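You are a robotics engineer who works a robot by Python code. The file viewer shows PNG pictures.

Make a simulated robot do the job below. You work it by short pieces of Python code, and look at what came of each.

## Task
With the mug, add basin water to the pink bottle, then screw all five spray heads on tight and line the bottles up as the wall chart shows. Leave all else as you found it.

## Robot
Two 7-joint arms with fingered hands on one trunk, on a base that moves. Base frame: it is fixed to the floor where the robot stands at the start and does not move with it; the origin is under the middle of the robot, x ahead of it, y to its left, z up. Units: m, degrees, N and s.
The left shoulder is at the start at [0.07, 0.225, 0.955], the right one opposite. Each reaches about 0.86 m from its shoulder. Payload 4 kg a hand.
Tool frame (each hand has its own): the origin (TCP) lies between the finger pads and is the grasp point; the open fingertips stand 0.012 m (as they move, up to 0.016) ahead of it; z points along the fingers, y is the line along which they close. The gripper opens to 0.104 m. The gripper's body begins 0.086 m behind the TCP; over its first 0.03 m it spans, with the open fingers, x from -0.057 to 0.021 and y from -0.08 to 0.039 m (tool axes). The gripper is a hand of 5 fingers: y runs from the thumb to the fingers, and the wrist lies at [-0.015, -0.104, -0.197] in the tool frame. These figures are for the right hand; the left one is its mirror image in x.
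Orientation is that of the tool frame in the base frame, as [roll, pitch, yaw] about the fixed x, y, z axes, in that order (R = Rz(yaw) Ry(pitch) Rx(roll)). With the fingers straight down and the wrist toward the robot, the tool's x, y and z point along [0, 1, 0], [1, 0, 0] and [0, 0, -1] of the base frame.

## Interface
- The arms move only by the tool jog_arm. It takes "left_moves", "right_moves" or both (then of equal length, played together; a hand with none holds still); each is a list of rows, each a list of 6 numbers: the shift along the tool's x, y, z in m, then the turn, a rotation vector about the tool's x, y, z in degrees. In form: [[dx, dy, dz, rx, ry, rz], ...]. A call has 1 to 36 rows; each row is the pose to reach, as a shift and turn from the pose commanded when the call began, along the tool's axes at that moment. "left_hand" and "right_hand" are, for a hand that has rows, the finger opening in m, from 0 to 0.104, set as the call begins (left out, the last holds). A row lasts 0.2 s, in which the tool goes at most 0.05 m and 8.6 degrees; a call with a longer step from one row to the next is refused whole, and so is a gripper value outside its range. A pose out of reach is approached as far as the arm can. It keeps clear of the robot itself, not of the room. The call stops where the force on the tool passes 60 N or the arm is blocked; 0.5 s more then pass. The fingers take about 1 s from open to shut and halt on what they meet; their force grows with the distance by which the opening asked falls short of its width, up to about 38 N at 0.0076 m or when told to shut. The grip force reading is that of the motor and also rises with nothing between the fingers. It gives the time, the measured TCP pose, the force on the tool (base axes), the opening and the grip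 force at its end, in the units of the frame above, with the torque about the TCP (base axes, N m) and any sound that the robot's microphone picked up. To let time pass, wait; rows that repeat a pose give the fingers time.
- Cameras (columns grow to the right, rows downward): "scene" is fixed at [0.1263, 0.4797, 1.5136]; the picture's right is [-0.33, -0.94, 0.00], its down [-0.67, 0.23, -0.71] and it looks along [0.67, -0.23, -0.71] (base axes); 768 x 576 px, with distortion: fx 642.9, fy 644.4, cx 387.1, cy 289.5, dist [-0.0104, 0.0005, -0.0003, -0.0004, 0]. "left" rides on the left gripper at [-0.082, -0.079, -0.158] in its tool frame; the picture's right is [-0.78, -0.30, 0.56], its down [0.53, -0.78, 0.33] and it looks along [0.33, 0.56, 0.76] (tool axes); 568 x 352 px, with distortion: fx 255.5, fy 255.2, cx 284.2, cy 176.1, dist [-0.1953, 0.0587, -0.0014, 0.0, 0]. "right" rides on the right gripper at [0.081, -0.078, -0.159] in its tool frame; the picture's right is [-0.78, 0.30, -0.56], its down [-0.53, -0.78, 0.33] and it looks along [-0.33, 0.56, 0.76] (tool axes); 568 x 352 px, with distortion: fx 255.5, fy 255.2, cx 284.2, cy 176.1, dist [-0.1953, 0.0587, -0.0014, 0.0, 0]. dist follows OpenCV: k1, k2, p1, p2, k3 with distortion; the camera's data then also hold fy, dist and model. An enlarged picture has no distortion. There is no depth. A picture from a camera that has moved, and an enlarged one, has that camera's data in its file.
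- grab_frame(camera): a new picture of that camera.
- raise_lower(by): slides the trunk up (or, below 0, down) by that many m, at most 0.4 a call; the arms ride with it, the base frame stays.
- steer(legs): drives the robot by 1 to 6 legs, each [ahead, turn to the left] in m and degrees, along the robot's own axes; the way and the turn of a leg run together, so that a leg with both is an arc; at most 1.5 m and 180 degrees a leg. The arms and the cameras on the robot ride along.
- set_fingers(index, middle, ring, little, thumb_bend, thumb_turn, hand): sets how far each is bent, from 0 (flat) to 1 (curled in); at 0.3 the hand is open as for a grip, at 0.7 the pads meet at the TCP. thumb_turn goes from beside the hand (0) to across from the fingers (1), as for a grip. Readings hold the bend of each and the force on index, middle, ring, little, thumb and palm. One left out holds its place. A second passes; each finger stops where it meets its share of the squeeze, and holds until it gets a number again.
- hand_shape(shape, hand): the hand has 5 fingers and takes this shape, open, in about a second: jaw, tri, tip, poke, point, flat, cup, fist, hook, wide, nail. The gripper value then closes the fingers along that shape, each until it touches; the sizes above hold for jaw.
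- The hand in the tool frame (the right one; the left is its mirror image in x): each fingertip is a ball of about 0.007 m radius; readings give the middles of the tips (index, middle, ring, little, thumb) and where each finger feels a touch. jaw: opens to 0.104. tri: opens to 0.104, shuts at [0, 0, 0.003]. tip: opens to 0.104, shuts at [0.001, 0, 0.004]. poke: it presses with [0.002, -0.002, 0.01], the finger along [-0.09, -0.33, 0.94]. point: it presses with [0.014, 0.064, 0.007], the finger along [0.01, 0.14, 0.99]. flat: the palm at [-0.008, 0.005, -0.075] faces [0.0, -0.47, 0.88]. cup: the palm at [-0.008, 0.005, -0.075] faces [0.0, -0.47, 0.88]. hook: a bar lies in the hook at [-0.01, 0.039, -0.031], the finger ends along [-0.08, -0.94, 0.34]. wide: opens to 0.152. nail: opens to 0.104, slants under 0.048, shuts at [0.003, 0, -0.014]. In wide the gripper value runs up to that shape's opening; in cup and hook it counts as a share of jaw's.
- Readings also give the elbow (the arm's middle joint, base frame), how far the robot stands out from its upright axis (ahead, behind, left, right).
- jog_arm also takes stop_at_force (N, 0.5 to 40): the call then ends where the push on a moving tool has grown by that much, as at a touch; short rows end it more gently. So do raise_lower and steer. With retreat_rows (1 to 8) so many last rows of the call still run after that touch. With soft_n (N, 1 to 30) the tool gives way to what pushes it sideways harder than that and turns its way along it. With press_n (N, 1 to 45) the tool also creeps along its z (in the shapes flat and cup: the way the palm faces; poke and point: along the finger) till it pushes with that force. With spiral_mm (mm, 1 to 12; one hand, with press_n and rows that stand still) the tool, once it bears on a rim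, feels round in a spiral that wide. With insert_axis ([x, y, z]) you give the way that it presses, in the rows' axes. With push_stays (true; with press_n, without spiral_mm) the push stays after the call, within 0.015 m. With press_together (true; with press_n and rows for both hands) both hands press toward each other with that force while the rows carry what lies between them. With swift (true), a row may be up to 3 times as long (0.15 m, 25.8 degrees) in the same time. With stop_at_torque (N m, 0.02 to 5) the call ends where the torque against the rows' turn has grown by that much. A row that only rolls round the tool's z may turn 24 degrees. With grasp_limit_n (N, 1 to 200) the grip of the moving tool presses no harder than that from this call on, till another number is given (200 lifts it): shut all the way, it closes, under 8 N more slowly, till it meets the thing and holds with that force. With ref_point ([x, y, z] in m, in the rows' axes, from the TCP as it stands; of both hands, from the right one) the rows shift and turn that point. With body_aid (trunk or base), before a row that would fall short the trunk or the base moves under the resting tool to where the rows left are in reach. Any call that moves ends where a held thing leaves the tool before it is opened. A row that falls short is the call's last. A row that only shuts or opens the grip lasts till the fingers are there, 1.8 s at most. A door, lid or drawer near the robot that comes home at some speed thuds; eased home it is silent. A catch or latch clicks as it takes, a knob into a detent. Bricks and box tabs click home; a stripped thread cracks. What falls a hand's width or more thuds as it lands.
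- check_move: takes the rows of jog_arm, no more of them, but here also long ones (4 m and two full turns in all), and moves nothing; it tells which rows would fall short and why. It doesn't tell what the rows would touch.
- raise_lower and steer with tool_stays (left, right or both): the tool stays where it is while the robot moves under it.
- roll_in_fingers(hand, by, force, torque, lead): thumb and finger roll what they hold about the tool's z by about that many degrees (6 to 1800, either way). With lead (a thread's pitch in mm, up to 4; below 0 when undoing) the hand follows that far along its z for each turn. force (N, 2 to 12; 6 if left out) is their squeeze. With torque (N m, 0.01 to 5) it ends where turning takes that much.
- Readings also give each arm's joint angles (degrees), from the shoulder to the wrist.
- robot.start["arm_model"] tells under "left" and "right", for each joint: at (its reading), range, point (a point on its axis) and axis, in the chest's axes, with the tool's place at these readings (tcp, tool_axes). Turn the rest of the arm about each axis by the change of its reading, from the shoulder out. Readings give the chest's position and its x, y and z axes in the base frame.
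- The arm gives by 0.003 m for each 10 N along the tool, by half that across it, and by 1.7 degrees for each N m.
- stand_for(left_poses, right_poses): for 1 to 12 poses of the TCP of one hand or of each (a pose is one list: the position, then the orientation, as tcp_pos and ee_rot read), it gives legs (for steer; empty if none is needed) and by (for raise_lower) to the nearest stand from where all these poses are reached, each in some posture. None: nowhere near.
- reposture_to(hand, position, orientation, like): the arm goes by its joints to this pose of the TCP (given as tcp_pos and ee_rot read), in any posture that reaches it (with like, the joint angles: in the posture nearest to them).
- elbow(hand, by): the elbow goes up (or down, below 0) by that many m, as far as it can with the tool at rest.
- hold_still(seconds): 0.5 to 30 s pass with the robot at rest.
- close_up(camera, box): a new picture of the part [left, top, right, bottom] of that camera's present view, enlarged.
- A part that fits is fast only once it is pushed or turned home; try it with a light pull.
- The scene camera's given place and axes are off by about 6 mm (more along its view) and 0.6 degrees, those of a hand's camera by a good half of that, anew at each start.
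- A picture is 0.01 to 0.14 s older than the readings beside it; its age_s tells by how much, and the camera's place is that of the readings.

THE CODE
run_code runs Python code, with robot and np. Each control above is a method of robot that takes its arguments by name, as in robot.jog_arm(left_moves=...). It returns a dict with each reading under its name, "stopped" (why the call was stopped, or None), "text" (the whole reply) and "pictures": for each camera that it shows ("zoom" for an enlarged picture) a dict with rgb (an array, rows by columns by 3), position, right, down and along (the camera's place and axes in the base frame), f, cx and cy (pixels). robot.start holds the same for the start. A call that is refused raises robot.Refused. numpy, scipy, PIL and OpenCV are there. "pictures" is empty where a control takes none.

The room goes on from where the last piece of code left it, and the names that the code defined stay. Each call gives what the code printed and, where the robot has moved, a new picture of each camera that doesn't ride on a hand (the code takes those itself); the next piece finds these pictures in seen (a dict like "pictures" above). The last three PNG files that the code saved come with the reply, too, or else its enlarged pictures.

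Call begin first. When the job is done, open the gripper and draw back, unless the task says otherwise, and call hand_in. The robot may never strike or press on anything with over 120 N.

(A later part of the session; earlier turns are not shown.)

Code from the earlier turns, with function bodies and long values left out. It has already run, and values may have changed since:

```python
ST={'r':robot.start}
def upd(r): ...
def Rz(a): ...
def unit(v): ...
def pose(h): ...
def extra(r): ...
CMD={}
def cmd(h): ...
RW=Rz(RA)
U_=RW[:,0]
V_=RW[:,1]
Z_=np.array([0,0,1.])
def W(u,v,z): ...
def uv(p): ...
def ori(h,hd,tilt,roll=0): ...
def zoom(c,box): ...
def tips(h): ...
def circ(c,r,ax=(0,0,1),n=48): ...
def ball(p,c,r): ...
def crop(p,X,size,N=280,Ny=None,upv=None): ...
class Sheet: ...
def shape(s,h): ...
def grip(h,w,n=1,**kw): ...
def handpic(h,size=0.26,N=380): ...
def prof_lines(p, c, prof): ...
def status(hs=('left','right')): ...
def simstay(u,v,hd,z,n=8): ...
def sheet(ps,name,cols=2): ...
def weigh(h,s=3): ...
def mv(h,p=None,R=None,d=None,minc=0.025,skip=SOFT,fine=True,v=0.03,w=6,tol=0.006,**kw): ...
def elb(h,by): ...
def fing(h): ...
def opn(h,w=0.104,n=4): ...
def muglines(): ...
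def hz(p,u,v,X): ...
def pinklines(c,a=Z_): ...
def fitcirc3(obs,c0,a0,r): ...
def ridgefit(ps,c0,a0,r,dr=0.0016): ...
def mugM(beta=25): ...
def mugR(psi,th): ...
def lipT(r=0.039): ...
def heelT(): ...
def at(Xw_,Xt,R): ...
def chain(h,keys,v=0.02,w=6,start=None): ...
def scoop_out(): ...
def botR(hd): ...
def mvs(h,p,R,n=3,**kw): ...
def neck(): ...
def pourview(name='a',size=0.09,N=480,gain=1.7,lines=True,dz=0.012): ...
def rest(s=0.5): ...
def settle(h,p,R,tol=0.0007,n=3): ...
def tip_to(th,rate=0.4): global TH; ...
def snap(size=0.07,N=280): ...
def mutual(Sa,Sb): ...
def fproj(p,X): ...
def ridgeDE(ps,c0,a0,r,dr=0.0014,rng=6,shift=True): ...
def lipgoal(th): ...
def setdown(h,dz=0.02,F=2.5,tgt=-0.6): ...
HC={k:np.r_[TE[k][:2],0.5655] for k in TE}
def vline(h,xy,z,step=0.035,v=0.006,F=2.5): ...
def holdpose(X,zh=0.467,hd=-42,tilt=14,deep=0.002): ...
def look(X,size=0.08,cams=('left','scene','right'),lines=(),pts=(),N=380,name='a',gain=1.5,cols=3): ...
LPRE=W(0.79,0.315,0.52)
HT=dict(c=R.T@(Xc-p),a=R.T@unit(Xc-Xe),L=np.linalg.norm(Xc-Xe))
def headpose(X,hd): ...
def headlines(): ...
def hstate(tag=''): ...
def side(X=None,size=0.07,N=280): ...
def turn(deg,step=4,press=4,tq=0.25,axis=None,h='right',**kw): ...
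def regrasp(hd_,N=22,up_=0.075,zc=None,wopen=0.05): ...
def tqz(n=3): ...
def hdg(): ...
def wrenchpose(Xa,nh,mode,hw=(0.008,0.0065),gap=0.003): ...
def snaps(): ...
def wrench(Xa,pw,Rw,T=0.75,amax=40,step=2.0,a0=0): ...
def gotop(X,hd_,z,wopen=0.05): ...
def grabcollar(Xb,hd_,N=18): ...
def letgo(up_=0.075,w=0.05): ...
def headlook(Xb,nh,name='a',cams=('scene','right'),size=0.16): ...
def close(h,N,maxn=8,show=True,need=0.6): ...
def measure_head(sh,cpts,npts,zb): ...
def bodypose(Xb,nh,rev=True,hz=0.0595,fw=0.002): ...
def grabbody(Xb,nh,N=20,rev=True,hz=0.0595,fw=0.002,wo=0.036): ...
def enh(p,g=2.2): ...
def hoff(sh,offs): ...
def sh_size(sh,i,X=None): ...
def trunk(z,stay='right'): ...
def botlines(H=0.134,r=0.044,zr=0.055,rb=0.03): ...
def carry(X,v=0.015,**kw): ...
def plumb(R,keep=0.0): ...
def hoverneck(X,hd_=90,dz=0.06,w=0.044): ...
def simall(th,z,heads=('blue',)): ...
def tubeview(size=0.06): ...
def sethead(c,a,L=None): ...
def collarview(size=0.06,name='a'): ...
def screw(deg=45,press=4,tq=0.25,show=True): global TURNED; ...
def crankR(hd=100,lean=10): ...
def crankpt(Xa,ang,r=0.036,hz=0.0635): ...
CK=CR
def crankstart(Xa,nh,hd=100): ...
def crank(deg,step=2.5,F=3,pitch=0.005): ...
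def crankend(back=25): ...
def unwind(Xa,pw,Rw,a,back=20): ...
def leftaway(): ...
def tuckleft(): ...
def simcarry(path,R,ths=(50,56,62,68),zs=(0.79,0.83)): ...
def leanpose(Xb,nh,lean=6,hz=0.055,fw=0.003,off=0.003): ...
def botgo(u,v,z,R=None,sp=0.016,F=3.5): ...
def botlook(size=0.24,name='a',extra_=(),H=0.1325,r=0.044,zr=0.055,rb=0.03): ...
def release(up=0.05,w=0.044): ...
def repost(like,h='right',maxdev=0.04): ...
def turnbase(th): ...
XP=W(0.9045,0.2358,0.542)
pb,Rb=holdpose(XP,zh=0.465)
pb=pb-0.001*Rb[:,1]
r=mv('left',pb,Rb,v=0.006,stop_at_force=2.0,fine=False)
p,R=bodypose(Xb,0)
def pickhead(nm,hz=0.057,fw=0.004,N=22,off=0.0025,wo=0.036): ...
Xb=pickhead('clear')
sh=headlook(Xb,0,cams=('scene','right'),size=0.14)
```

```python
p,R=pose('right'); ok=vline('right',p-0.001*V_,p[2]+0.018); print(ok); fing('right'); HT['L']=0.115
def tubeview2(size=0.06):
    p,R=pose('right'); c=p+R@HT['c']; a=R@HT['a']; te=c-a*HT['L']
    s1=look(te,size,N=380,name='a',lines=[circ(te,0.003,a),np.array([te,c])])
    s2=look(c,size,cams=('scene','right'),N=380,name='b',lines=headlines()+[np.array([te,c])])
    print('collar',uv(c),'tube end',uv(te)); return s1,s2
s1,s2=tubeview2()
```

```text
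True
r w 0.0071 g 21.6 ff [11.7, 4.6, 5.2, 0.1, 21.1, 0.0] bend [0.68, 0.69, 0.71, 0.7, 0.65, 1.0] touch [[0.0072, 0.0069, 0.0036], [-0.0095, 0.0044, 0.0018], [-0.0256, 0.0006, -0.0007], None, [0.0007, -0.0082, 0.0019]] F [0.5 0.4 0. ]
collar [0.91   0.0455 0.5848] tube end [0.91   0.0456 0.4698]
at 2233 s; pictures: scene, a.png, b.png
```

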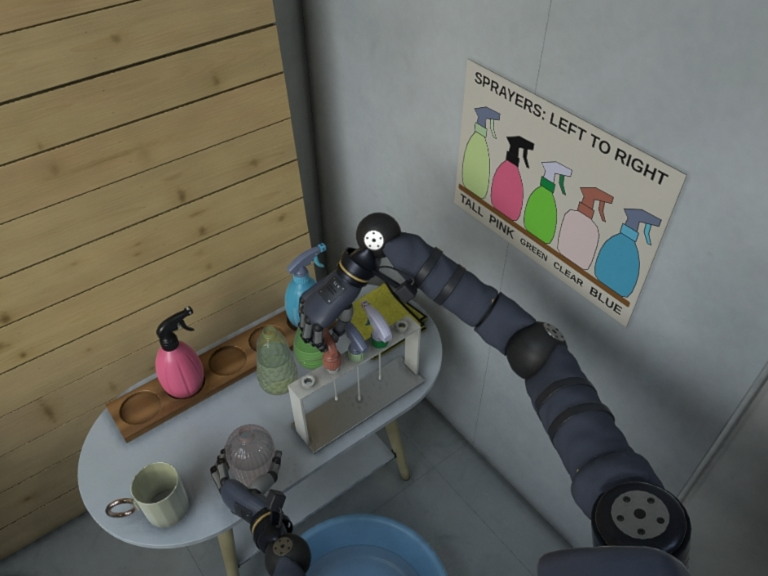

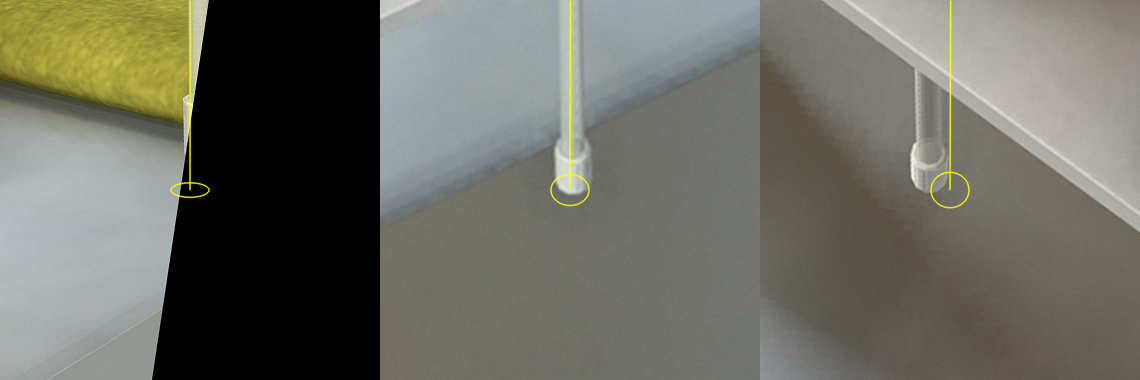

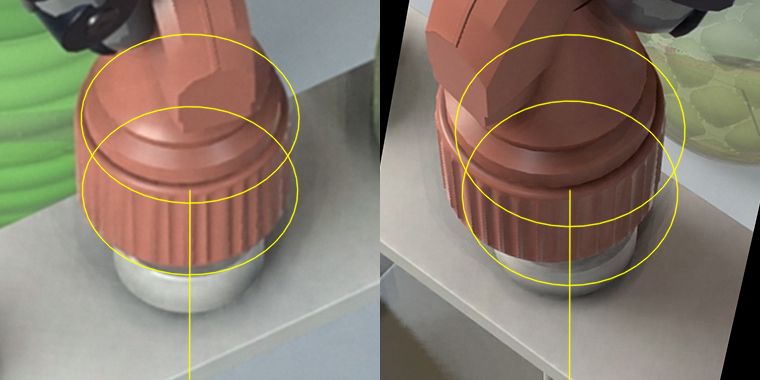

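```python
te=s1.tri((573,182),(928,178)); cb=s2.tri((183,183),(551,170)); print(uv(unit(cb-te)),np.linalg.norm(cb-te))
sethead(cb,cb-te,0.113)
xy=cmd('right')[0]-0.001*V_; ok=vline('right',xy,0.766); print(ok); assert ok; fing('right')
ph,Rh=headpose(np.r_[XP[:2],0.708],190); mvs('right',ph,Rh,2)
ph,Rh=headpose(np.r_[XP[:2],XP[2]+HT['L']+0.012],190); r=mv('right',ph,Rh,v=0.008,stop_at_force=2.5); status(('right',)); fing('left')
s1,s2=tubeview()
```

```text
tri uv [0.9066 0.0473 0.4775] err mm [0.4 0.4]
tri uv [0.9082 0.0478 0.5901] err mm [0.2 0.2]
[0.014  0.0044 0.9999] 0.11257720849604881
True
r w 0.0074 g 22.0 ff [11.8, 5.8, 4.2, 0.1, 21.2, 0.0] bend [0.68, 0.69, 0.71, 0.7, 0.65, 1.0] touch [[0.0049, 0.0073, 0.004], [-0.0092, 0.0037, 0.0028], [-0.0269, 0.0009, -0.0008], None, [-0.0012, -0.0082, 0.0017]] F [0.6 0.5 0.7]
r uv [0.9106 0.2372 0.7179] q [90, 26, -49, 46, 88, -92, -60] clr (0.258, 'wall', 1) F [ 0.7  0.3 -1.2] M [ 0.02  0.02 -0.02] w 0.007 g 21.9
l w 0.0661 g 24.2 ff [15.6, 6.3, 3.5, 0.0, 25.6, 0.0] bend [0.4, 0.39, 0.39, 0.33, 0.52, 0.99] touch [[-0.0063, 0.0426, 0.004], [0.0111, 0.0433, 0.0042], [0.0272, 0.0437, -0.0004], None, [0.0, -0.0392, 0.003]] F [-0.5 -0.7  0.1]
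collar [0.9058 0.2361 0.6668] tube end [0.9066 0.2363 0.5538]
at 2261 s; pictures: scene, a.png, b.png
```

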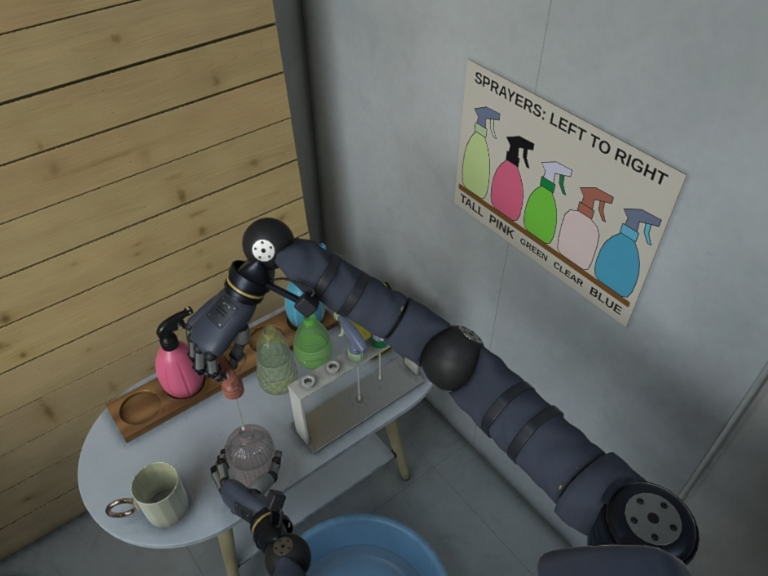

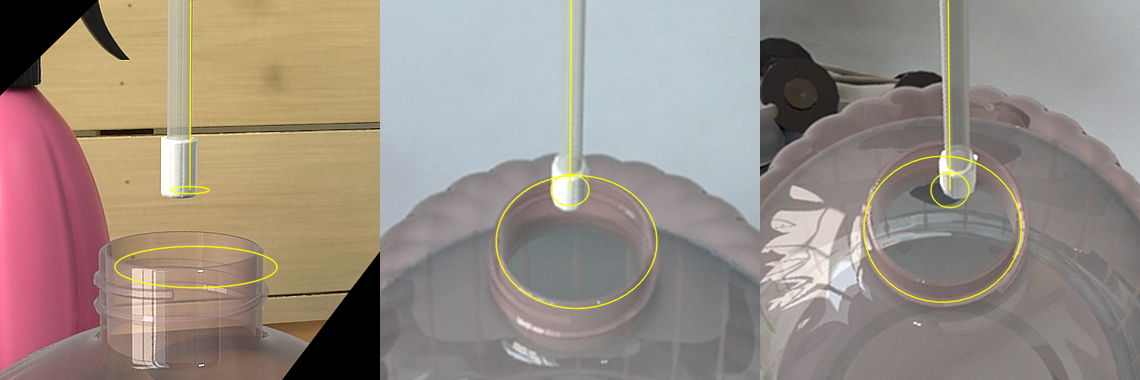

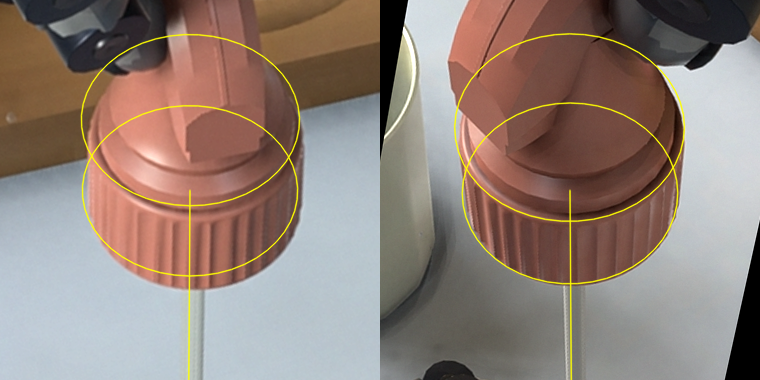

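```python
ph,Rh=headpose(np.r_[XP[:2],XP[2]+0.0095],190)
ok=vline('right',ph,ph[2],F=2.0); settle('right',ph,Rh,tol=0.0007,n=2); print(ok); hstate()
sh=collarview()
```

```text
True
 collar [0.9049 0.235  0.5528] hd -170.1 FR [-0.2 -0.1 -0.3] MR [ 0.01 -0.    0.  ] FL [ 0.2 -0.2  0.3] ML [ 0.03 -0.02 -0.01] w 0.0069 0.0646 q [77, 29, -50, 54, 89, -83, -61]
at 2283 s; pictures: scene, a.png
```

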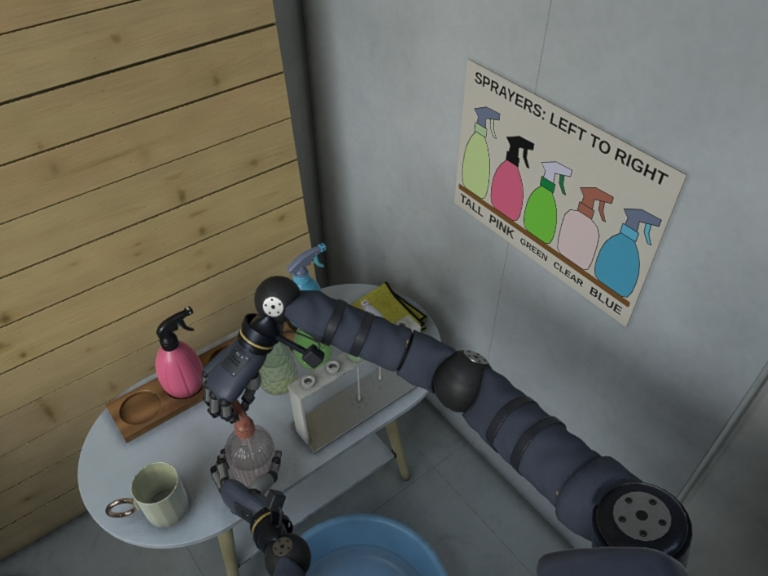

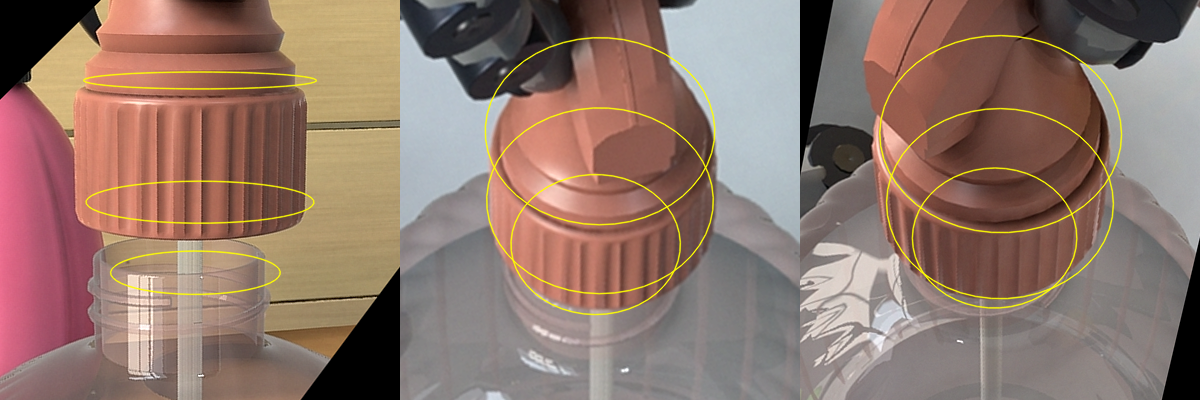

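```python
nk=sh.tri((179,257),(590,244)); cb=sh.tri((191,219),(603,216)); d=nk-cb; print(uv(d))
p,R=pose('right'); HT['c']=R.T@(cb-p)
mv('right',p+np.r_[d[:2],-0.002],cmd('right')[1],v=0.003); hstate()
shb=collarview(name='b')
def seat():
    r=mv('right',d=[0,0,-0.02],v=0.002,stop_at_force=2.5,fine=False,tol=0.05); rest(); hstate('touch')
    p,R=pose('right'); z=(p+R@HT['c'])[2]
    if z>nk[2]-0.007:
        CMD.pop('right',None); ax=(R.T@(-Z_)).tolist()
        r=upd(robot.jog_arm(right_moves=[[0,0,0,0,0,0]]*3,press_n=4,spiral_mm=3,insert_axis=ax)); CMD.pop('right',None)
        print(r['stopped'],[s for s in extra(r).split(' | ') if 'since' in s]); rest(); hstate('spiral')
    fing('right')
seat(); sh=collarview(0.07)
```

```text
tri uv [0.903  0.2378 0.5446] err mm [0.8 0.8]
tri uv [0.9038 0.2357 0.5502] err mm [0.9 0.9]
[-0.0008  0.0021 -0.0055]
 collar [0.9041 0.2373 0.5502] hd -170.0 FR [ 0.  -0.3 -0.5] MR [0.03 0.01 0.  ] FL [-0.2 -0.5  0. ] ML [ 0.01 -0.01  0.  ] w 0.0069 0.0646 q [77, 29, -50, 54, 88, -83, -61]
>> stopped in row 12 (right hand): the force on the tool changed by as much as was asked; the commanded pose now lies on the row's line, as far along as the tool got
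stopped: stopped in row 12 (right hand): the force on the tool changed by as mu
touch collar [0.9032 0.2358 0.5344] hd -170.1 FR [0.6 1.7 0.6] MR [-0.01  0.   -0.05] FL [-0.1 -0.8 -0.2] ML [ 0.05 -0.05  0.02] w 0.0069 0.0644 q [75, 30, -50, 55, 88, -82, -62]
r w 0.0069 g 21.7 ff [12.9, 6.3, 3.0, 0.0, 20.6, 0.0] bend [0.68, 0.69, 0.7, 0.7, 0.66, 1.0] touch [[0.006, 0.0067, 0.0044], [-0.0097, 0.0048, 0.0039], [-0.0268, 0.001, -0.001], None, [-0.001, -0.0073, 0.0018]] F [-0.2  0.8  1.2]
at 2295 s; pictures: scene, b.png, a.png
```

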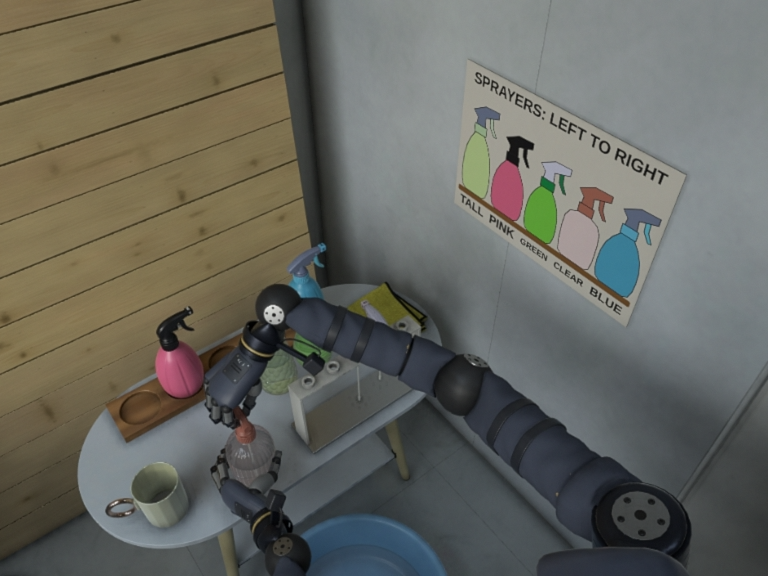

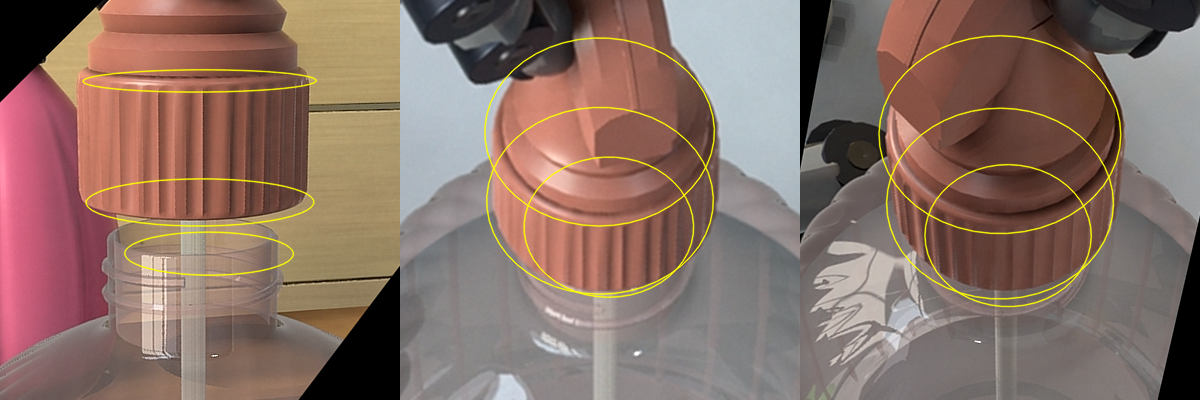

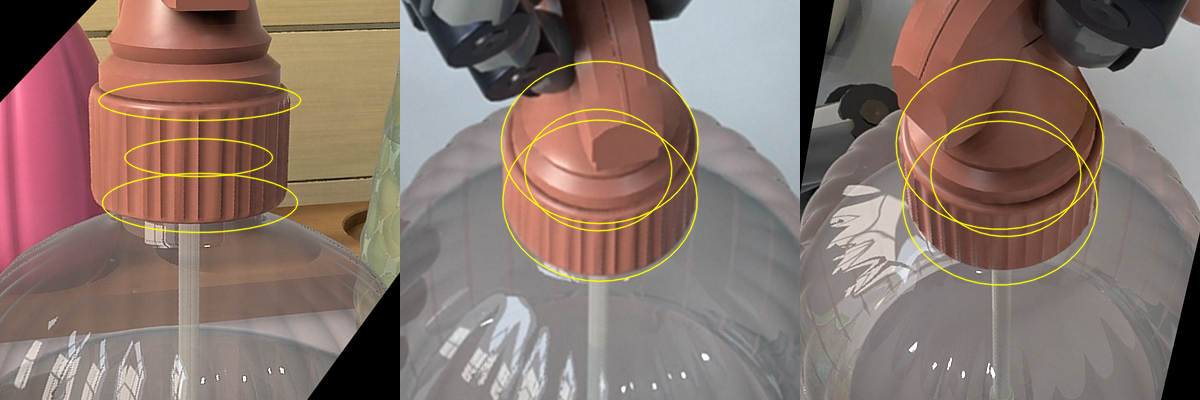

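```python
cb=sh.tri((190,194),(598,194),(1001,186))
p,R=pose('right'); HT['c']=R.T@(cb-p); XP=np.r_[cb[:2],nk[2]]; TURNED=0
for i in range(3):
    r=screw(45)
    if r['stopped']: break
fing('right'); fing('left'); sh=collarview(0.07)
```

```text
tri uv [0.9043 0.2368 0.5354] err mm [0.6 1.  0.6]
45 collar [0.9041 0.238  0.5357] hd 144.9 FR [0.3 1.3 3.3] MR [0.   0.01 0.04] FL [ 0.1 -1.4  0.2] ML [ 0.    0.01 -0.02] w 0.0069 0.0642 q [71, 36, -54, 79, 60, -72, -1]
90 collar [0.9068 0.2376 0.535 ] hd 100.0 FR [0.5 1.  3.2] MR [-0.01 -0.02  0.02] FL [-0.8 -1.2  0.3] ML [ 0.01  0.01 -0.03] w 0.0077 0.0639 q [72, 28, -58, 80, 34, -93, 47]
135 collar [0.9057 0.2368 0.5344] hd 55.0 FR [ 1.5 -0.   2.5] MR [ 0.01  0.04 -0.02] FL [-1.6 -0.1  0.1] ML [-0.02  0.01 -0.03] w 0.0082 0.0639 q [77, 12, -57, 58, 21, -114, 78]
r w 0.0082 g 22.1 ff [12.0, 6.6, 2.7, 0.0, 19.8, 0.1] bend [0.68, 0.69, 0.7, 0.7, 0.65, 1.0] touch [[0.0047, 0.0074, 0.0045], [-0.0105, 0.004, 0.003], [-0.0254, 0.0022, -0.0004], None, [-0.0014, -0.0076, 0.0022]] F [0.6 0.5 3.2]
l w 0.0639 g 23.9 ff [17.0, 8.8, 1.7, 0.0, 28.9, 0.0] bend [0.4, 0.39, 0.39, 0.33, 0.52, 0.99] touch [[-0.0057, 0.0436, 0.0036], [0.0104, 0.0418, 0.0038], [0.0268, 0.0427, 0.0007], None, [-0.0001, -0.0389, 0.0031]] F [-2.2 -1.  -0.2]
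at 2309 s; pictures: scene, a.png
```

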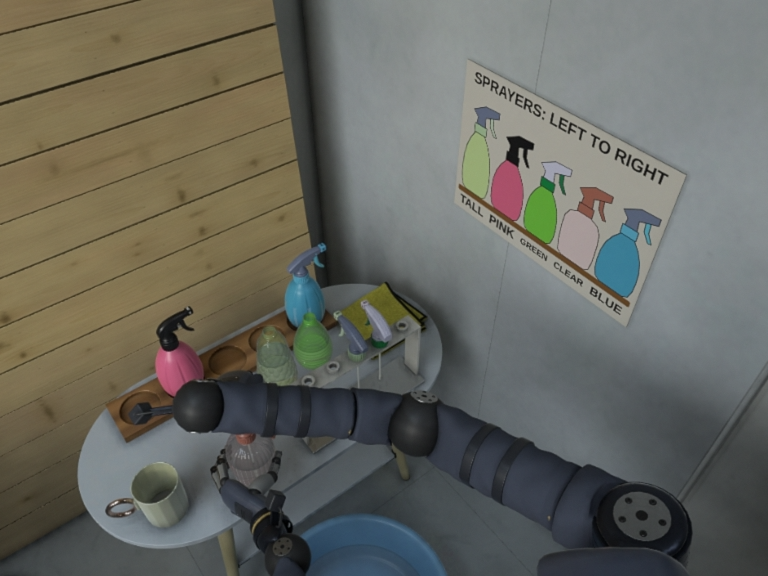

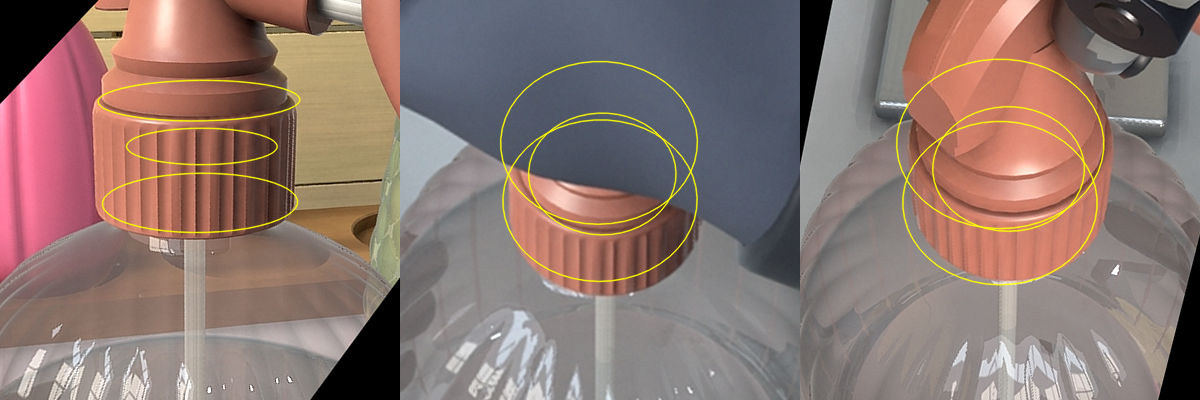

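```python
def topoke():
    rest(); CMD.pop('right',None); p,R=pose('right'); zb=(p+R@HT['c'])[2]; nv=uv(R@HT['n']); nh=np.degrees(np.arctan2(nv[1],nv[0])); print(zb,nh)
    opn('right',0.026,3); opn('right',0.04,3); rest(); CMD.pop('right',None)
    r=mv('right',d=[0,0,0.05],v=0.008,stop_at_force=3,fine=False); assert not r['stopped']
    mvs('right',np.r_[XP[:2],zb+0.127],ori('right',100,90),1); shape('poke','right'); rest()
    return np.r_[XP[:2],zb],nh
Xa,nh=topoke(); Xa[2]=0.532
sh=headlook(Xa,nh,cams=('left','scene','right'),size=0.16)
```

```text
0.5343892449546601 -125.07629736534945
at 2324 s; pictures: scene, a.png
```

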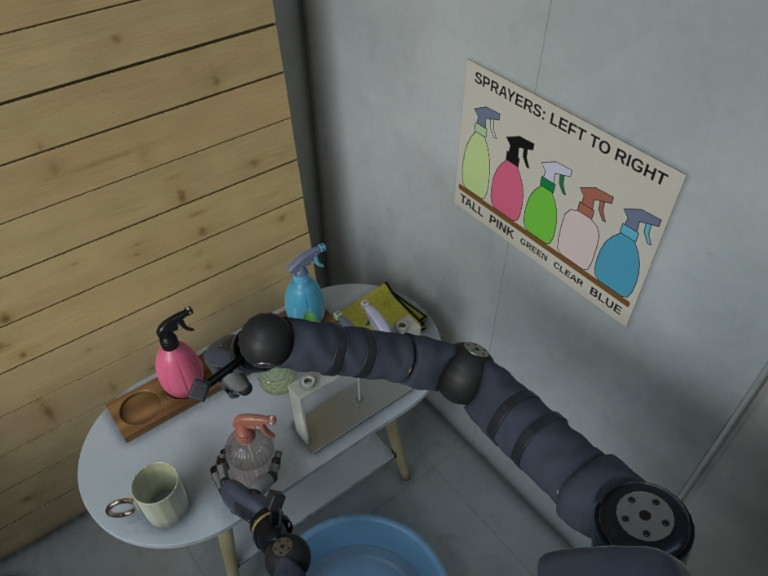

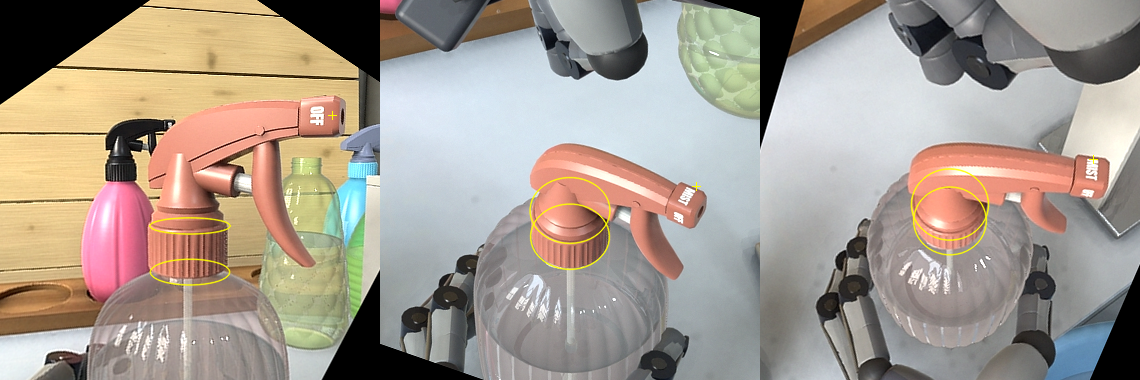

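```python
nh=-131; crankstart(Xa,nh)
for i in range(3):
    r=crank(90,F=2.5)
    if r['stopped']: break
sh=headlook(CK['X'],CK['a']-22,cams=('left','scene','right'),size=0.16,name='b')
if not r['stopped']:
    for i in range(4):
        r=crank(40,step=2.0,F=2.5)
        if r['stopped'] or ST['r']['right_finger forces'][0]>2.4: break
sh=headlook(CK['X'],CK['a']-22,cams=('left','scene','right'),size=0.16)
```

```text
went 88 finger at -167 r 0.0380 FR [-1.  -1.  -0.1] ff [1.2, 0.0, 0.1, 0.1, 0.0] ML [-0.08  0.04 -0.04] wl 0.0639 
went 87 finger at 106 r 0.0334 FR [-0.9 -0.4 -0.2] ff [1.2, 0.0, 0.0, 0.0, 0.0] ML [-0.01  0.03 -0.03] wl 0.0639 
went 93 finger at 13 r 0.0342 FR [-0.8  0.8  0.6] ff [0.8, 0.0, 0.0, 0.0, 0.1] ML [-0.03  0.02 -0.06] wl 0.0639 
went 44 finger at -31 r 0.0373 FR [ 1.1  1.2 -0.9] ff [1.0, 0.1, 0.1, 0.0, 0.0] ML [ 0.09 -0.04 -0.03] wl 0.0639 
went 14 finger at -44 r 0.0367 FR [1.2 2.  0.2] ff [2.2, 0.1, 0.0, 0.1, 0.1] ML [ 0.14 -0.15 -0.03] wl 0.0638 stopped in row 8 (right hand): the force on the tool changed by as muc
at 2369 s; pictures: scene, b.png, a.png
```

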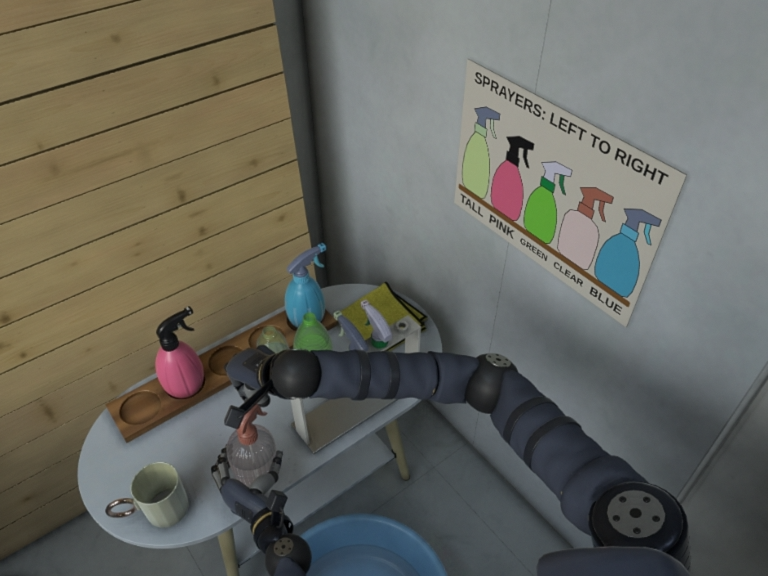

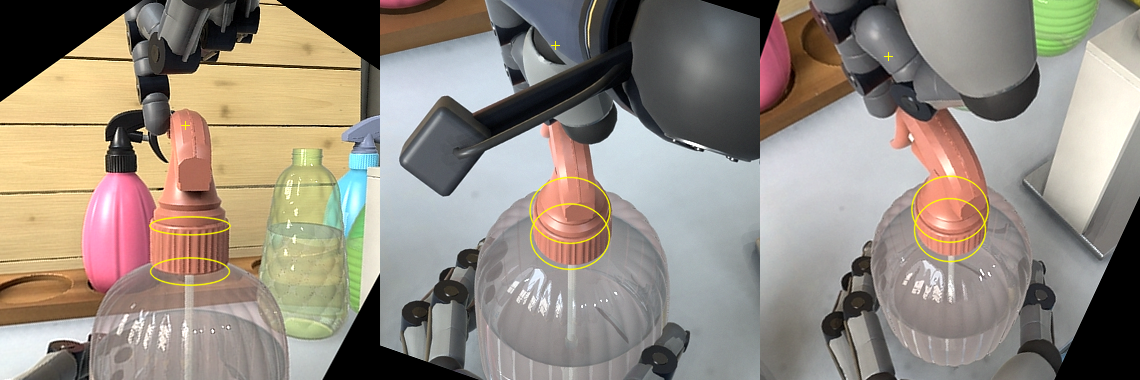

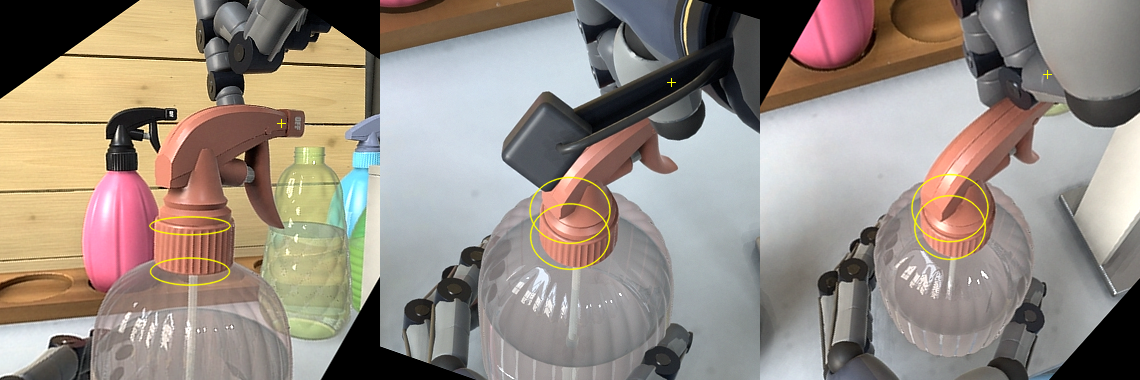

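```python
crankend(); fing('left'); nh=-63
sh=headlook(CK['X'],nh,cams=('left','scene','right'),size=0.16); print(uv(CK['X']))
```

```text
l w 0.0636 g 23.9 ff [17.4, 8.9, 1.9, 0.0, 29.0, 0.0] bend [0.4, 0.39, 0.39, 0.33, 0.52, 0.99] touch [[-0.0057, 0.0432, 0.0032], [0.0125, 0.0428, 0.0035], [0.0279, 0.0417, 0.0011], None, [-0.0005, -0.0389, 0.0032]] F [-0.8 -0.7 -0.3]
[0.9043 0.2368 0.5275]
at 2382 s; pictures: scene, a.png
```

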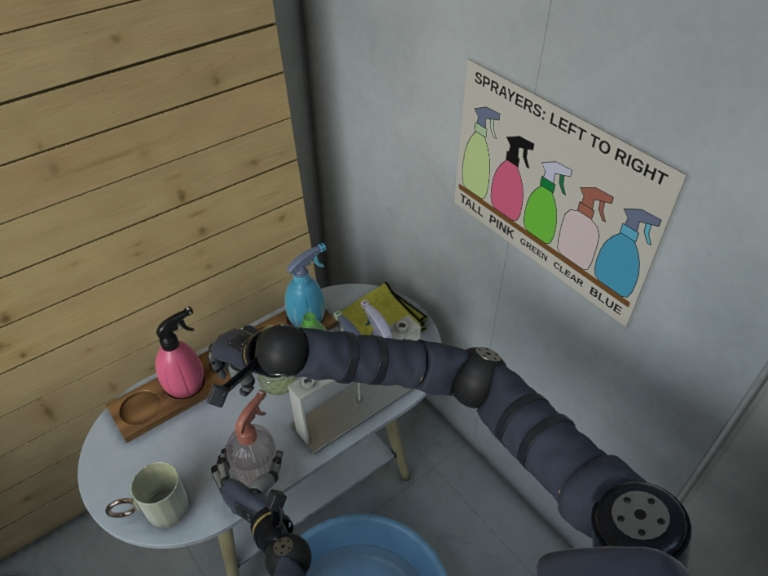

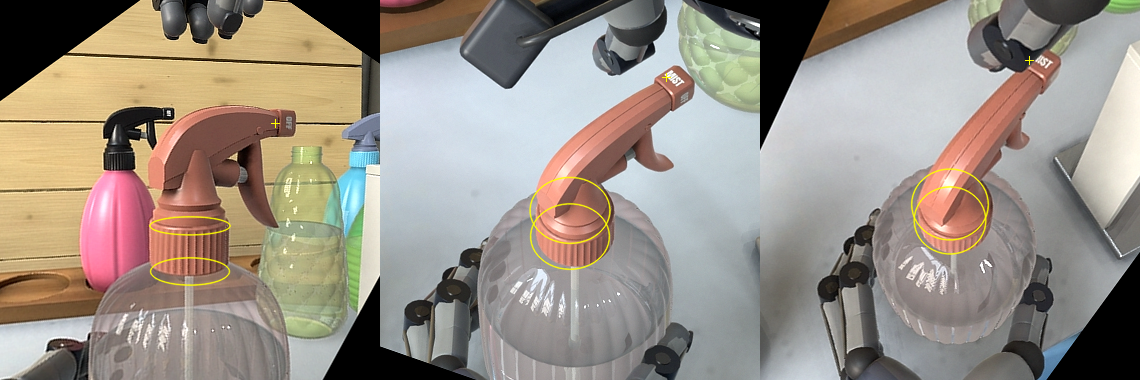

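```python
c3=sh.tri((188,263),(575,233),(955,216))
Xa,nh=measure_head(sh,[(575,233),(955,216)],[(674,79)],0.5285)
opn('right',0.040,2); opn('right',0.032,3); rest()
pw,Rw=wrenchpose(Xa,nh,'B',hw=(0.008,0.0065))
mv('right',pw+[0,0,0.035],Rw); r=mv('right',pw,Rw,v=0.005,stop_at_force=2.0,fine=False); assert not r['stopped']
settle('right',pw,Rw,tol=0.001,n=2); fing('right')
close('left',28)
shb=headlook(Xa,nh,cams=('left','scene','right'),size=0.16,name='b')
a=wrench(Xa,pw,Rw,T=0.62,amax=44)
sh=headlook(Xa,nh,cams=('left','scene','right'),size=0.16)
```

```text
tri uv [0.9033 0.2356 0.5308] err mm [2.1 0.9 1.2]
axis [0.9043 0.2341 0.5285] [array([0.9044, 0.2343]), array([0.9042, 0.2339])] nozzle -67 0.053
wrench heading 93 need 0.0551 have 0.0559 lean 6.7
r w 0.0306 g 0.1 ff [0.0, 0.0, 0.1, 0.1, 0.0, 0.0] bend [0.57, 0.58, 0.57, 0.58, 0.58, 1.0] touch None F [-0.9  0.1 -0.6]
l w 0.0617 g 27.9 ff [20.1, 9.9, 2.6, 0.1, 33.5, 0.1] bend [0.4, 0.39, 0.39, 0.33, 0.53, 0.99] touch [[-0.006, 0.0432, 0.0034], [0.0114, 0.043, 0.0029], [0.0267, 0.0416, 0.001], None, [-0.0003, -0.0382, 0.0033]] F [-0.5 -1.  -0.2]
2 [-0.02  0.  ] [0.1, 0.0, 0.0, 0.1, 0.1] F [-0.9  0.2  1. ] wl 0.0617  
4 [0. 0.] [0.0, 0.1, 0.1, 0.0, 0.0] F [ 0.5  0.6 -0.2] wl 0.0617  
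6 [-0.02  0.  ] [0.0, 0.1, 0.2, 0.1, 0.0] F [ 0.8 -0.4 -0.3] wl 0.0617  
8 [ 0.03 -0.02] [0.0, 0.0, 1.0, 0.1, 0.1] F [0.3 1.3 0.1] wl 0.0614  
10 [ 0.04 -0.06] [0.0, 0.0, 1.7, 0.0, 0.1] F [ 1.7  0.4 -0.4] wl 0.0614  
12 [ 0.09 -0.08] [0.0, 0.0, 2.1, 0.0, 0.1] F [ 1.5  1.4 -0.5] wl 0.0613  
14 [ 0.08 -0.14] [0.0, 0.1, 2.9, 0.1, 0.2] F [2.  0.6 0.1] wl 0.0613  
16 [ 0.12 -0.13] [0.0, 0.0, 3.1, 0.1, 0.4] F [1.3 1.1 0.9] wl 0.0613  
18 [ 0.13 -0.12] [0.0, 0.0, 3.0, 0.0, 0.5] F [2.1 1.2 2.2] wl 0.0613  
20 [ 0.16 -0.17] [0.1, 0.1, 3.9, 0.0, 1.3] F [2.  1.7 0.8] wl 0.0613  
22 [ 0.17 -0.19] [0.1, 0.1, 4.2, 0.0, 1.6] F [2.7 0.6 0.4] wl 0.0613  
24 [ 0.18 -0.16] [0.1, 0.1, 4.2, 0.0, 1.7] F [2.6 1.  0.2] wl 0.0613  
26 [ 0.22 -0.2 ] [0.1, 0.1, 5.1, 0.0, 2.5] F [ 1.9  0.6 -0.5] wl 0.0613  
28 [ 0.25 -0.26] [0.0, 0.1, 5.3, 0.0, 3.4] F [ 2.7  0.4 -0.8] wl 0.0613  
30 [ 0.29 -0.26] [0.0, 0.0, 6.1, 0.1, 4.2] F [2.1 0.5 0.1] wl 0.0613  
32 [ 0.26 -0.26] [0.1, 0.0, 6.0, 0.0, 3.6] F [ 2.4  1.9 -1.1] wl 0.0614  
34 [ 0.29 -0.32] [0.1, 0.0, 6.3, 0.0, 3.6] F [2.1 0.9 1.1] wl 0.0613  
36 [ 0.31 -0.32] [0.0, 0.0, 6.8, 0.0, 4.6] F [2.6 1.5 0. ] wl 0.0613  
38 [ 0.26 -0.3 ] [0.0, 0.1, 5.8, 0.1, 3.4] F [2.1 1.4 0.9] wl 0.0613  
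40 [ 0.3  -0.32] [0.0, 0.0, 7.1, 0.0, 5.0] F [3.  0.9 0.6] wl 0.0613  
42 [ 0.42 -0.4 ] [0.1, 0.0, 8.5, 0.0, 6.8] F [1.1 0.3 0.1] wl 0.0613  
44 [ 0.58 -0.58] [0.1, 0.0, 11.6, 0.1, 9.9] F [1.7 0.4 0.8] wl 0.0614
at 2442 s; pictures: scene, b.png, a.png
```

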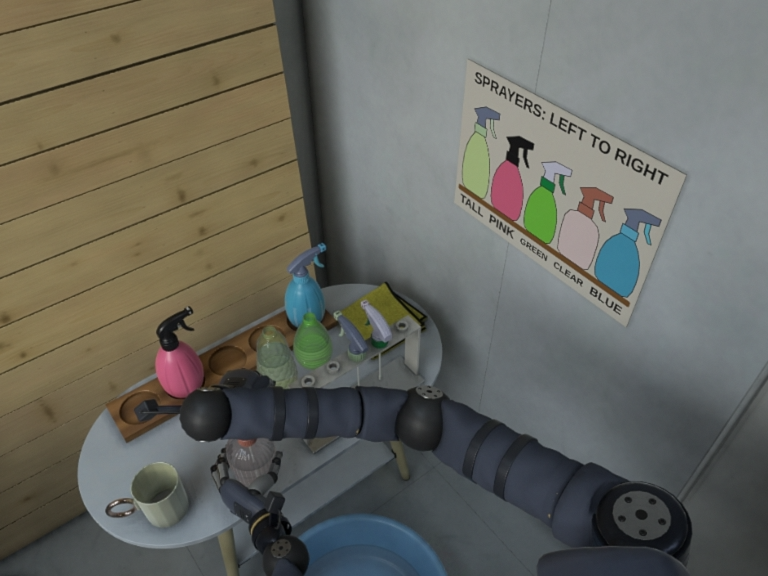

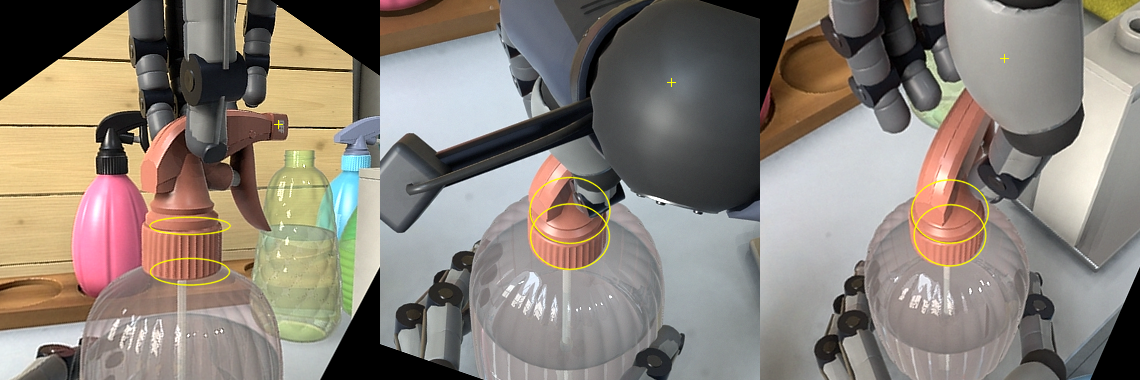

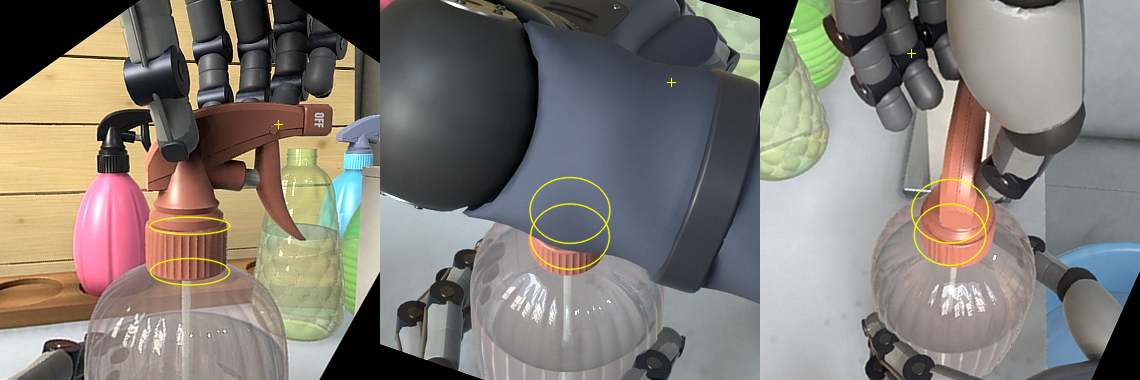

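```python
a=wrench(Xa,pw,Rw,T=0.6,amax=46,a0=a)
unwind(Xa,pw,Rw,a,14)
def wrenchoff():
    opn('right',0.044,3); rest(); CMD.pop('right',None)
    r=mv('right',d=[0,0,0.055],v=0.008,stop_at_force=2.5,fine=False); assert not r['stopped']
    mv('right',np.r_[Xa[:2],Xa[2]+0.1275]+0.01*U_,ori('right',110,90))
wrenchoff()
sh=look(Xa,0.22,cams=('left','scene','right'),N=460,gain=1.7,lines=[circ(Xa,0.017)])
```

```text
46 [ 0.86 -0.82] [0.0, 0.1, 16.7, 0.1, 15.5] F [-0.7 -0.1  0.6] wl 0.0614  
[ 0.11 -0.15]
r w 0.0301 g 0.0 ff [0.1, 0.1, 3.4, 0.0, 3.0, 0.0] bend [0.57, 0.58, 0.6, 0.58, 0.59, 1.0] touch [None, None, [-0.0292, 0.017, -0.001], None, [0.0028, -0.0159, 0.0027]] F [-0.5  1.6 -1.4]
at 2462 s; pictures: scene, a.png
```

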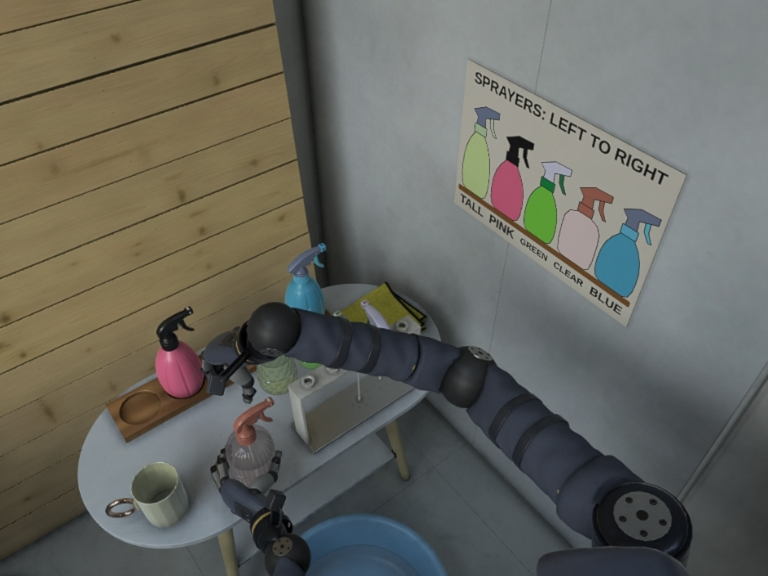

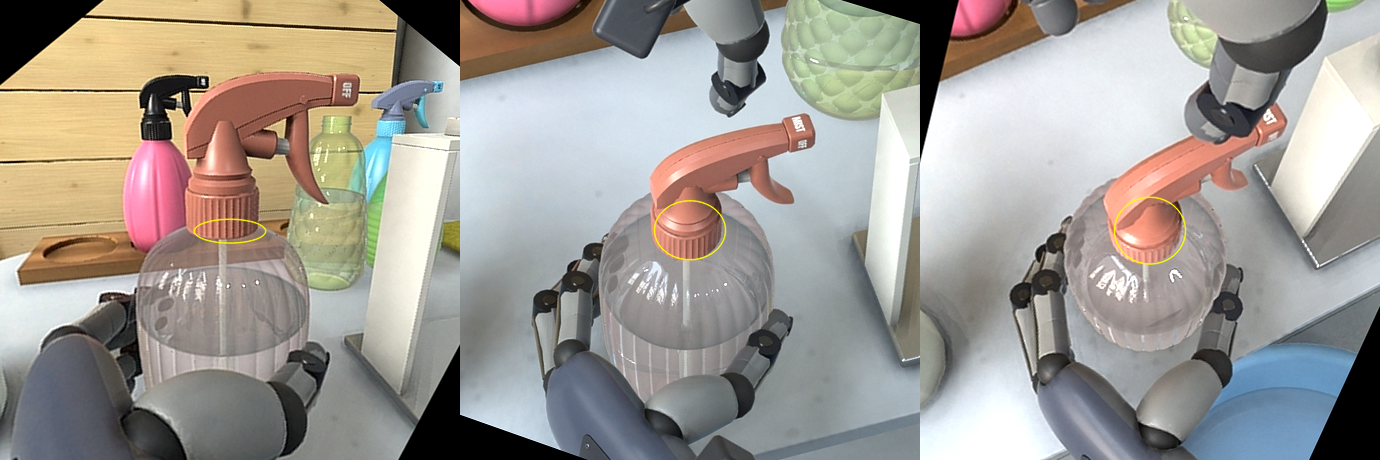

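```python
Xa,nh=measure_head(sh,[(687,230),(1147,232)],[(798,124)],0.5275)
def leftaway():
    CMD.pop('left',None); opn('left',0.085,3); opn('left',0.104,3); rest(); CMD.pop('left',None); p,R=pose('left')
    r=mv('left',p-0.075*R[:,2],R,v=0.008,stop_at_force=2.5,fine=False); assert not r['stopped']
    elb('left',-0.06); mv('left',LPRE,R,fine=False); elb('left',-0.05); tuckleft()
leftaway(); trunk(0.81); status(('right',)); turnbase(63); status()
sh=headlook(Xa,nh,cams=('scene','right'),size=0.16)
```

```text
axis [0.9045 0.2354 0.5275] [array([0.905 , 0.2352]), array([0.904 , 0.2356])] nozzle -90 0.0533
elbow left [0.336  0.4126 0.4841] [28, -6, -38, 74, -16, -23, 109] 
elbow left [0.2825 0.4002 0.4549] [16, -5, -28, 95, 0, -32, 84] left hand out of reach, approached as far as the arm can: row 1
l uv [0.6152 0.1926 0.4291] q [15, 15, -50, 110, 30, -50, 81] clr (0.097, 'shelf', 6) F [ 1.1  0.7 -0.6] M [-0.01 -0.02 -0.02] w 0.1041 g 0.0
r uv [0.9147 0.2322 0.6574] q [73, 32, -53, 79, 46, -84, 37] clr (0.218, 'wall', 6) F [ 0.2  0.  -0.2] M [0.   0.01 0.  ] w 0.0432 g 0.1
turnbase 5.6494517341154845e-05 (0.179, 'wall', 6) (0.093, 'shelf', 6) [ 46. 113. -52. 109.  74. -57.  55.]
None [ 0.1924  0.1599 62.4849  0.8066]
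l uv [0.4985 0.4526 0.4717] q [16, 15, -50, 111, 30, -51, 81] clr (0.111, 'shelf', 16) F [ 0.6  0.2 -0.6] M [-0.03  0.01 -0.03] w 0.1041 g 0.0
r uv [0.9155 0.2269 0.6561] q [47, 112, -52, 109, 73, -57, 55] clr (0.187, 'wall', 6) F [-0.5  1.1  0.1] M [-0.01 -0.01 -0.02] w 0.0432 g 0.0
at 2489 s; pictures: scene, a.png
```

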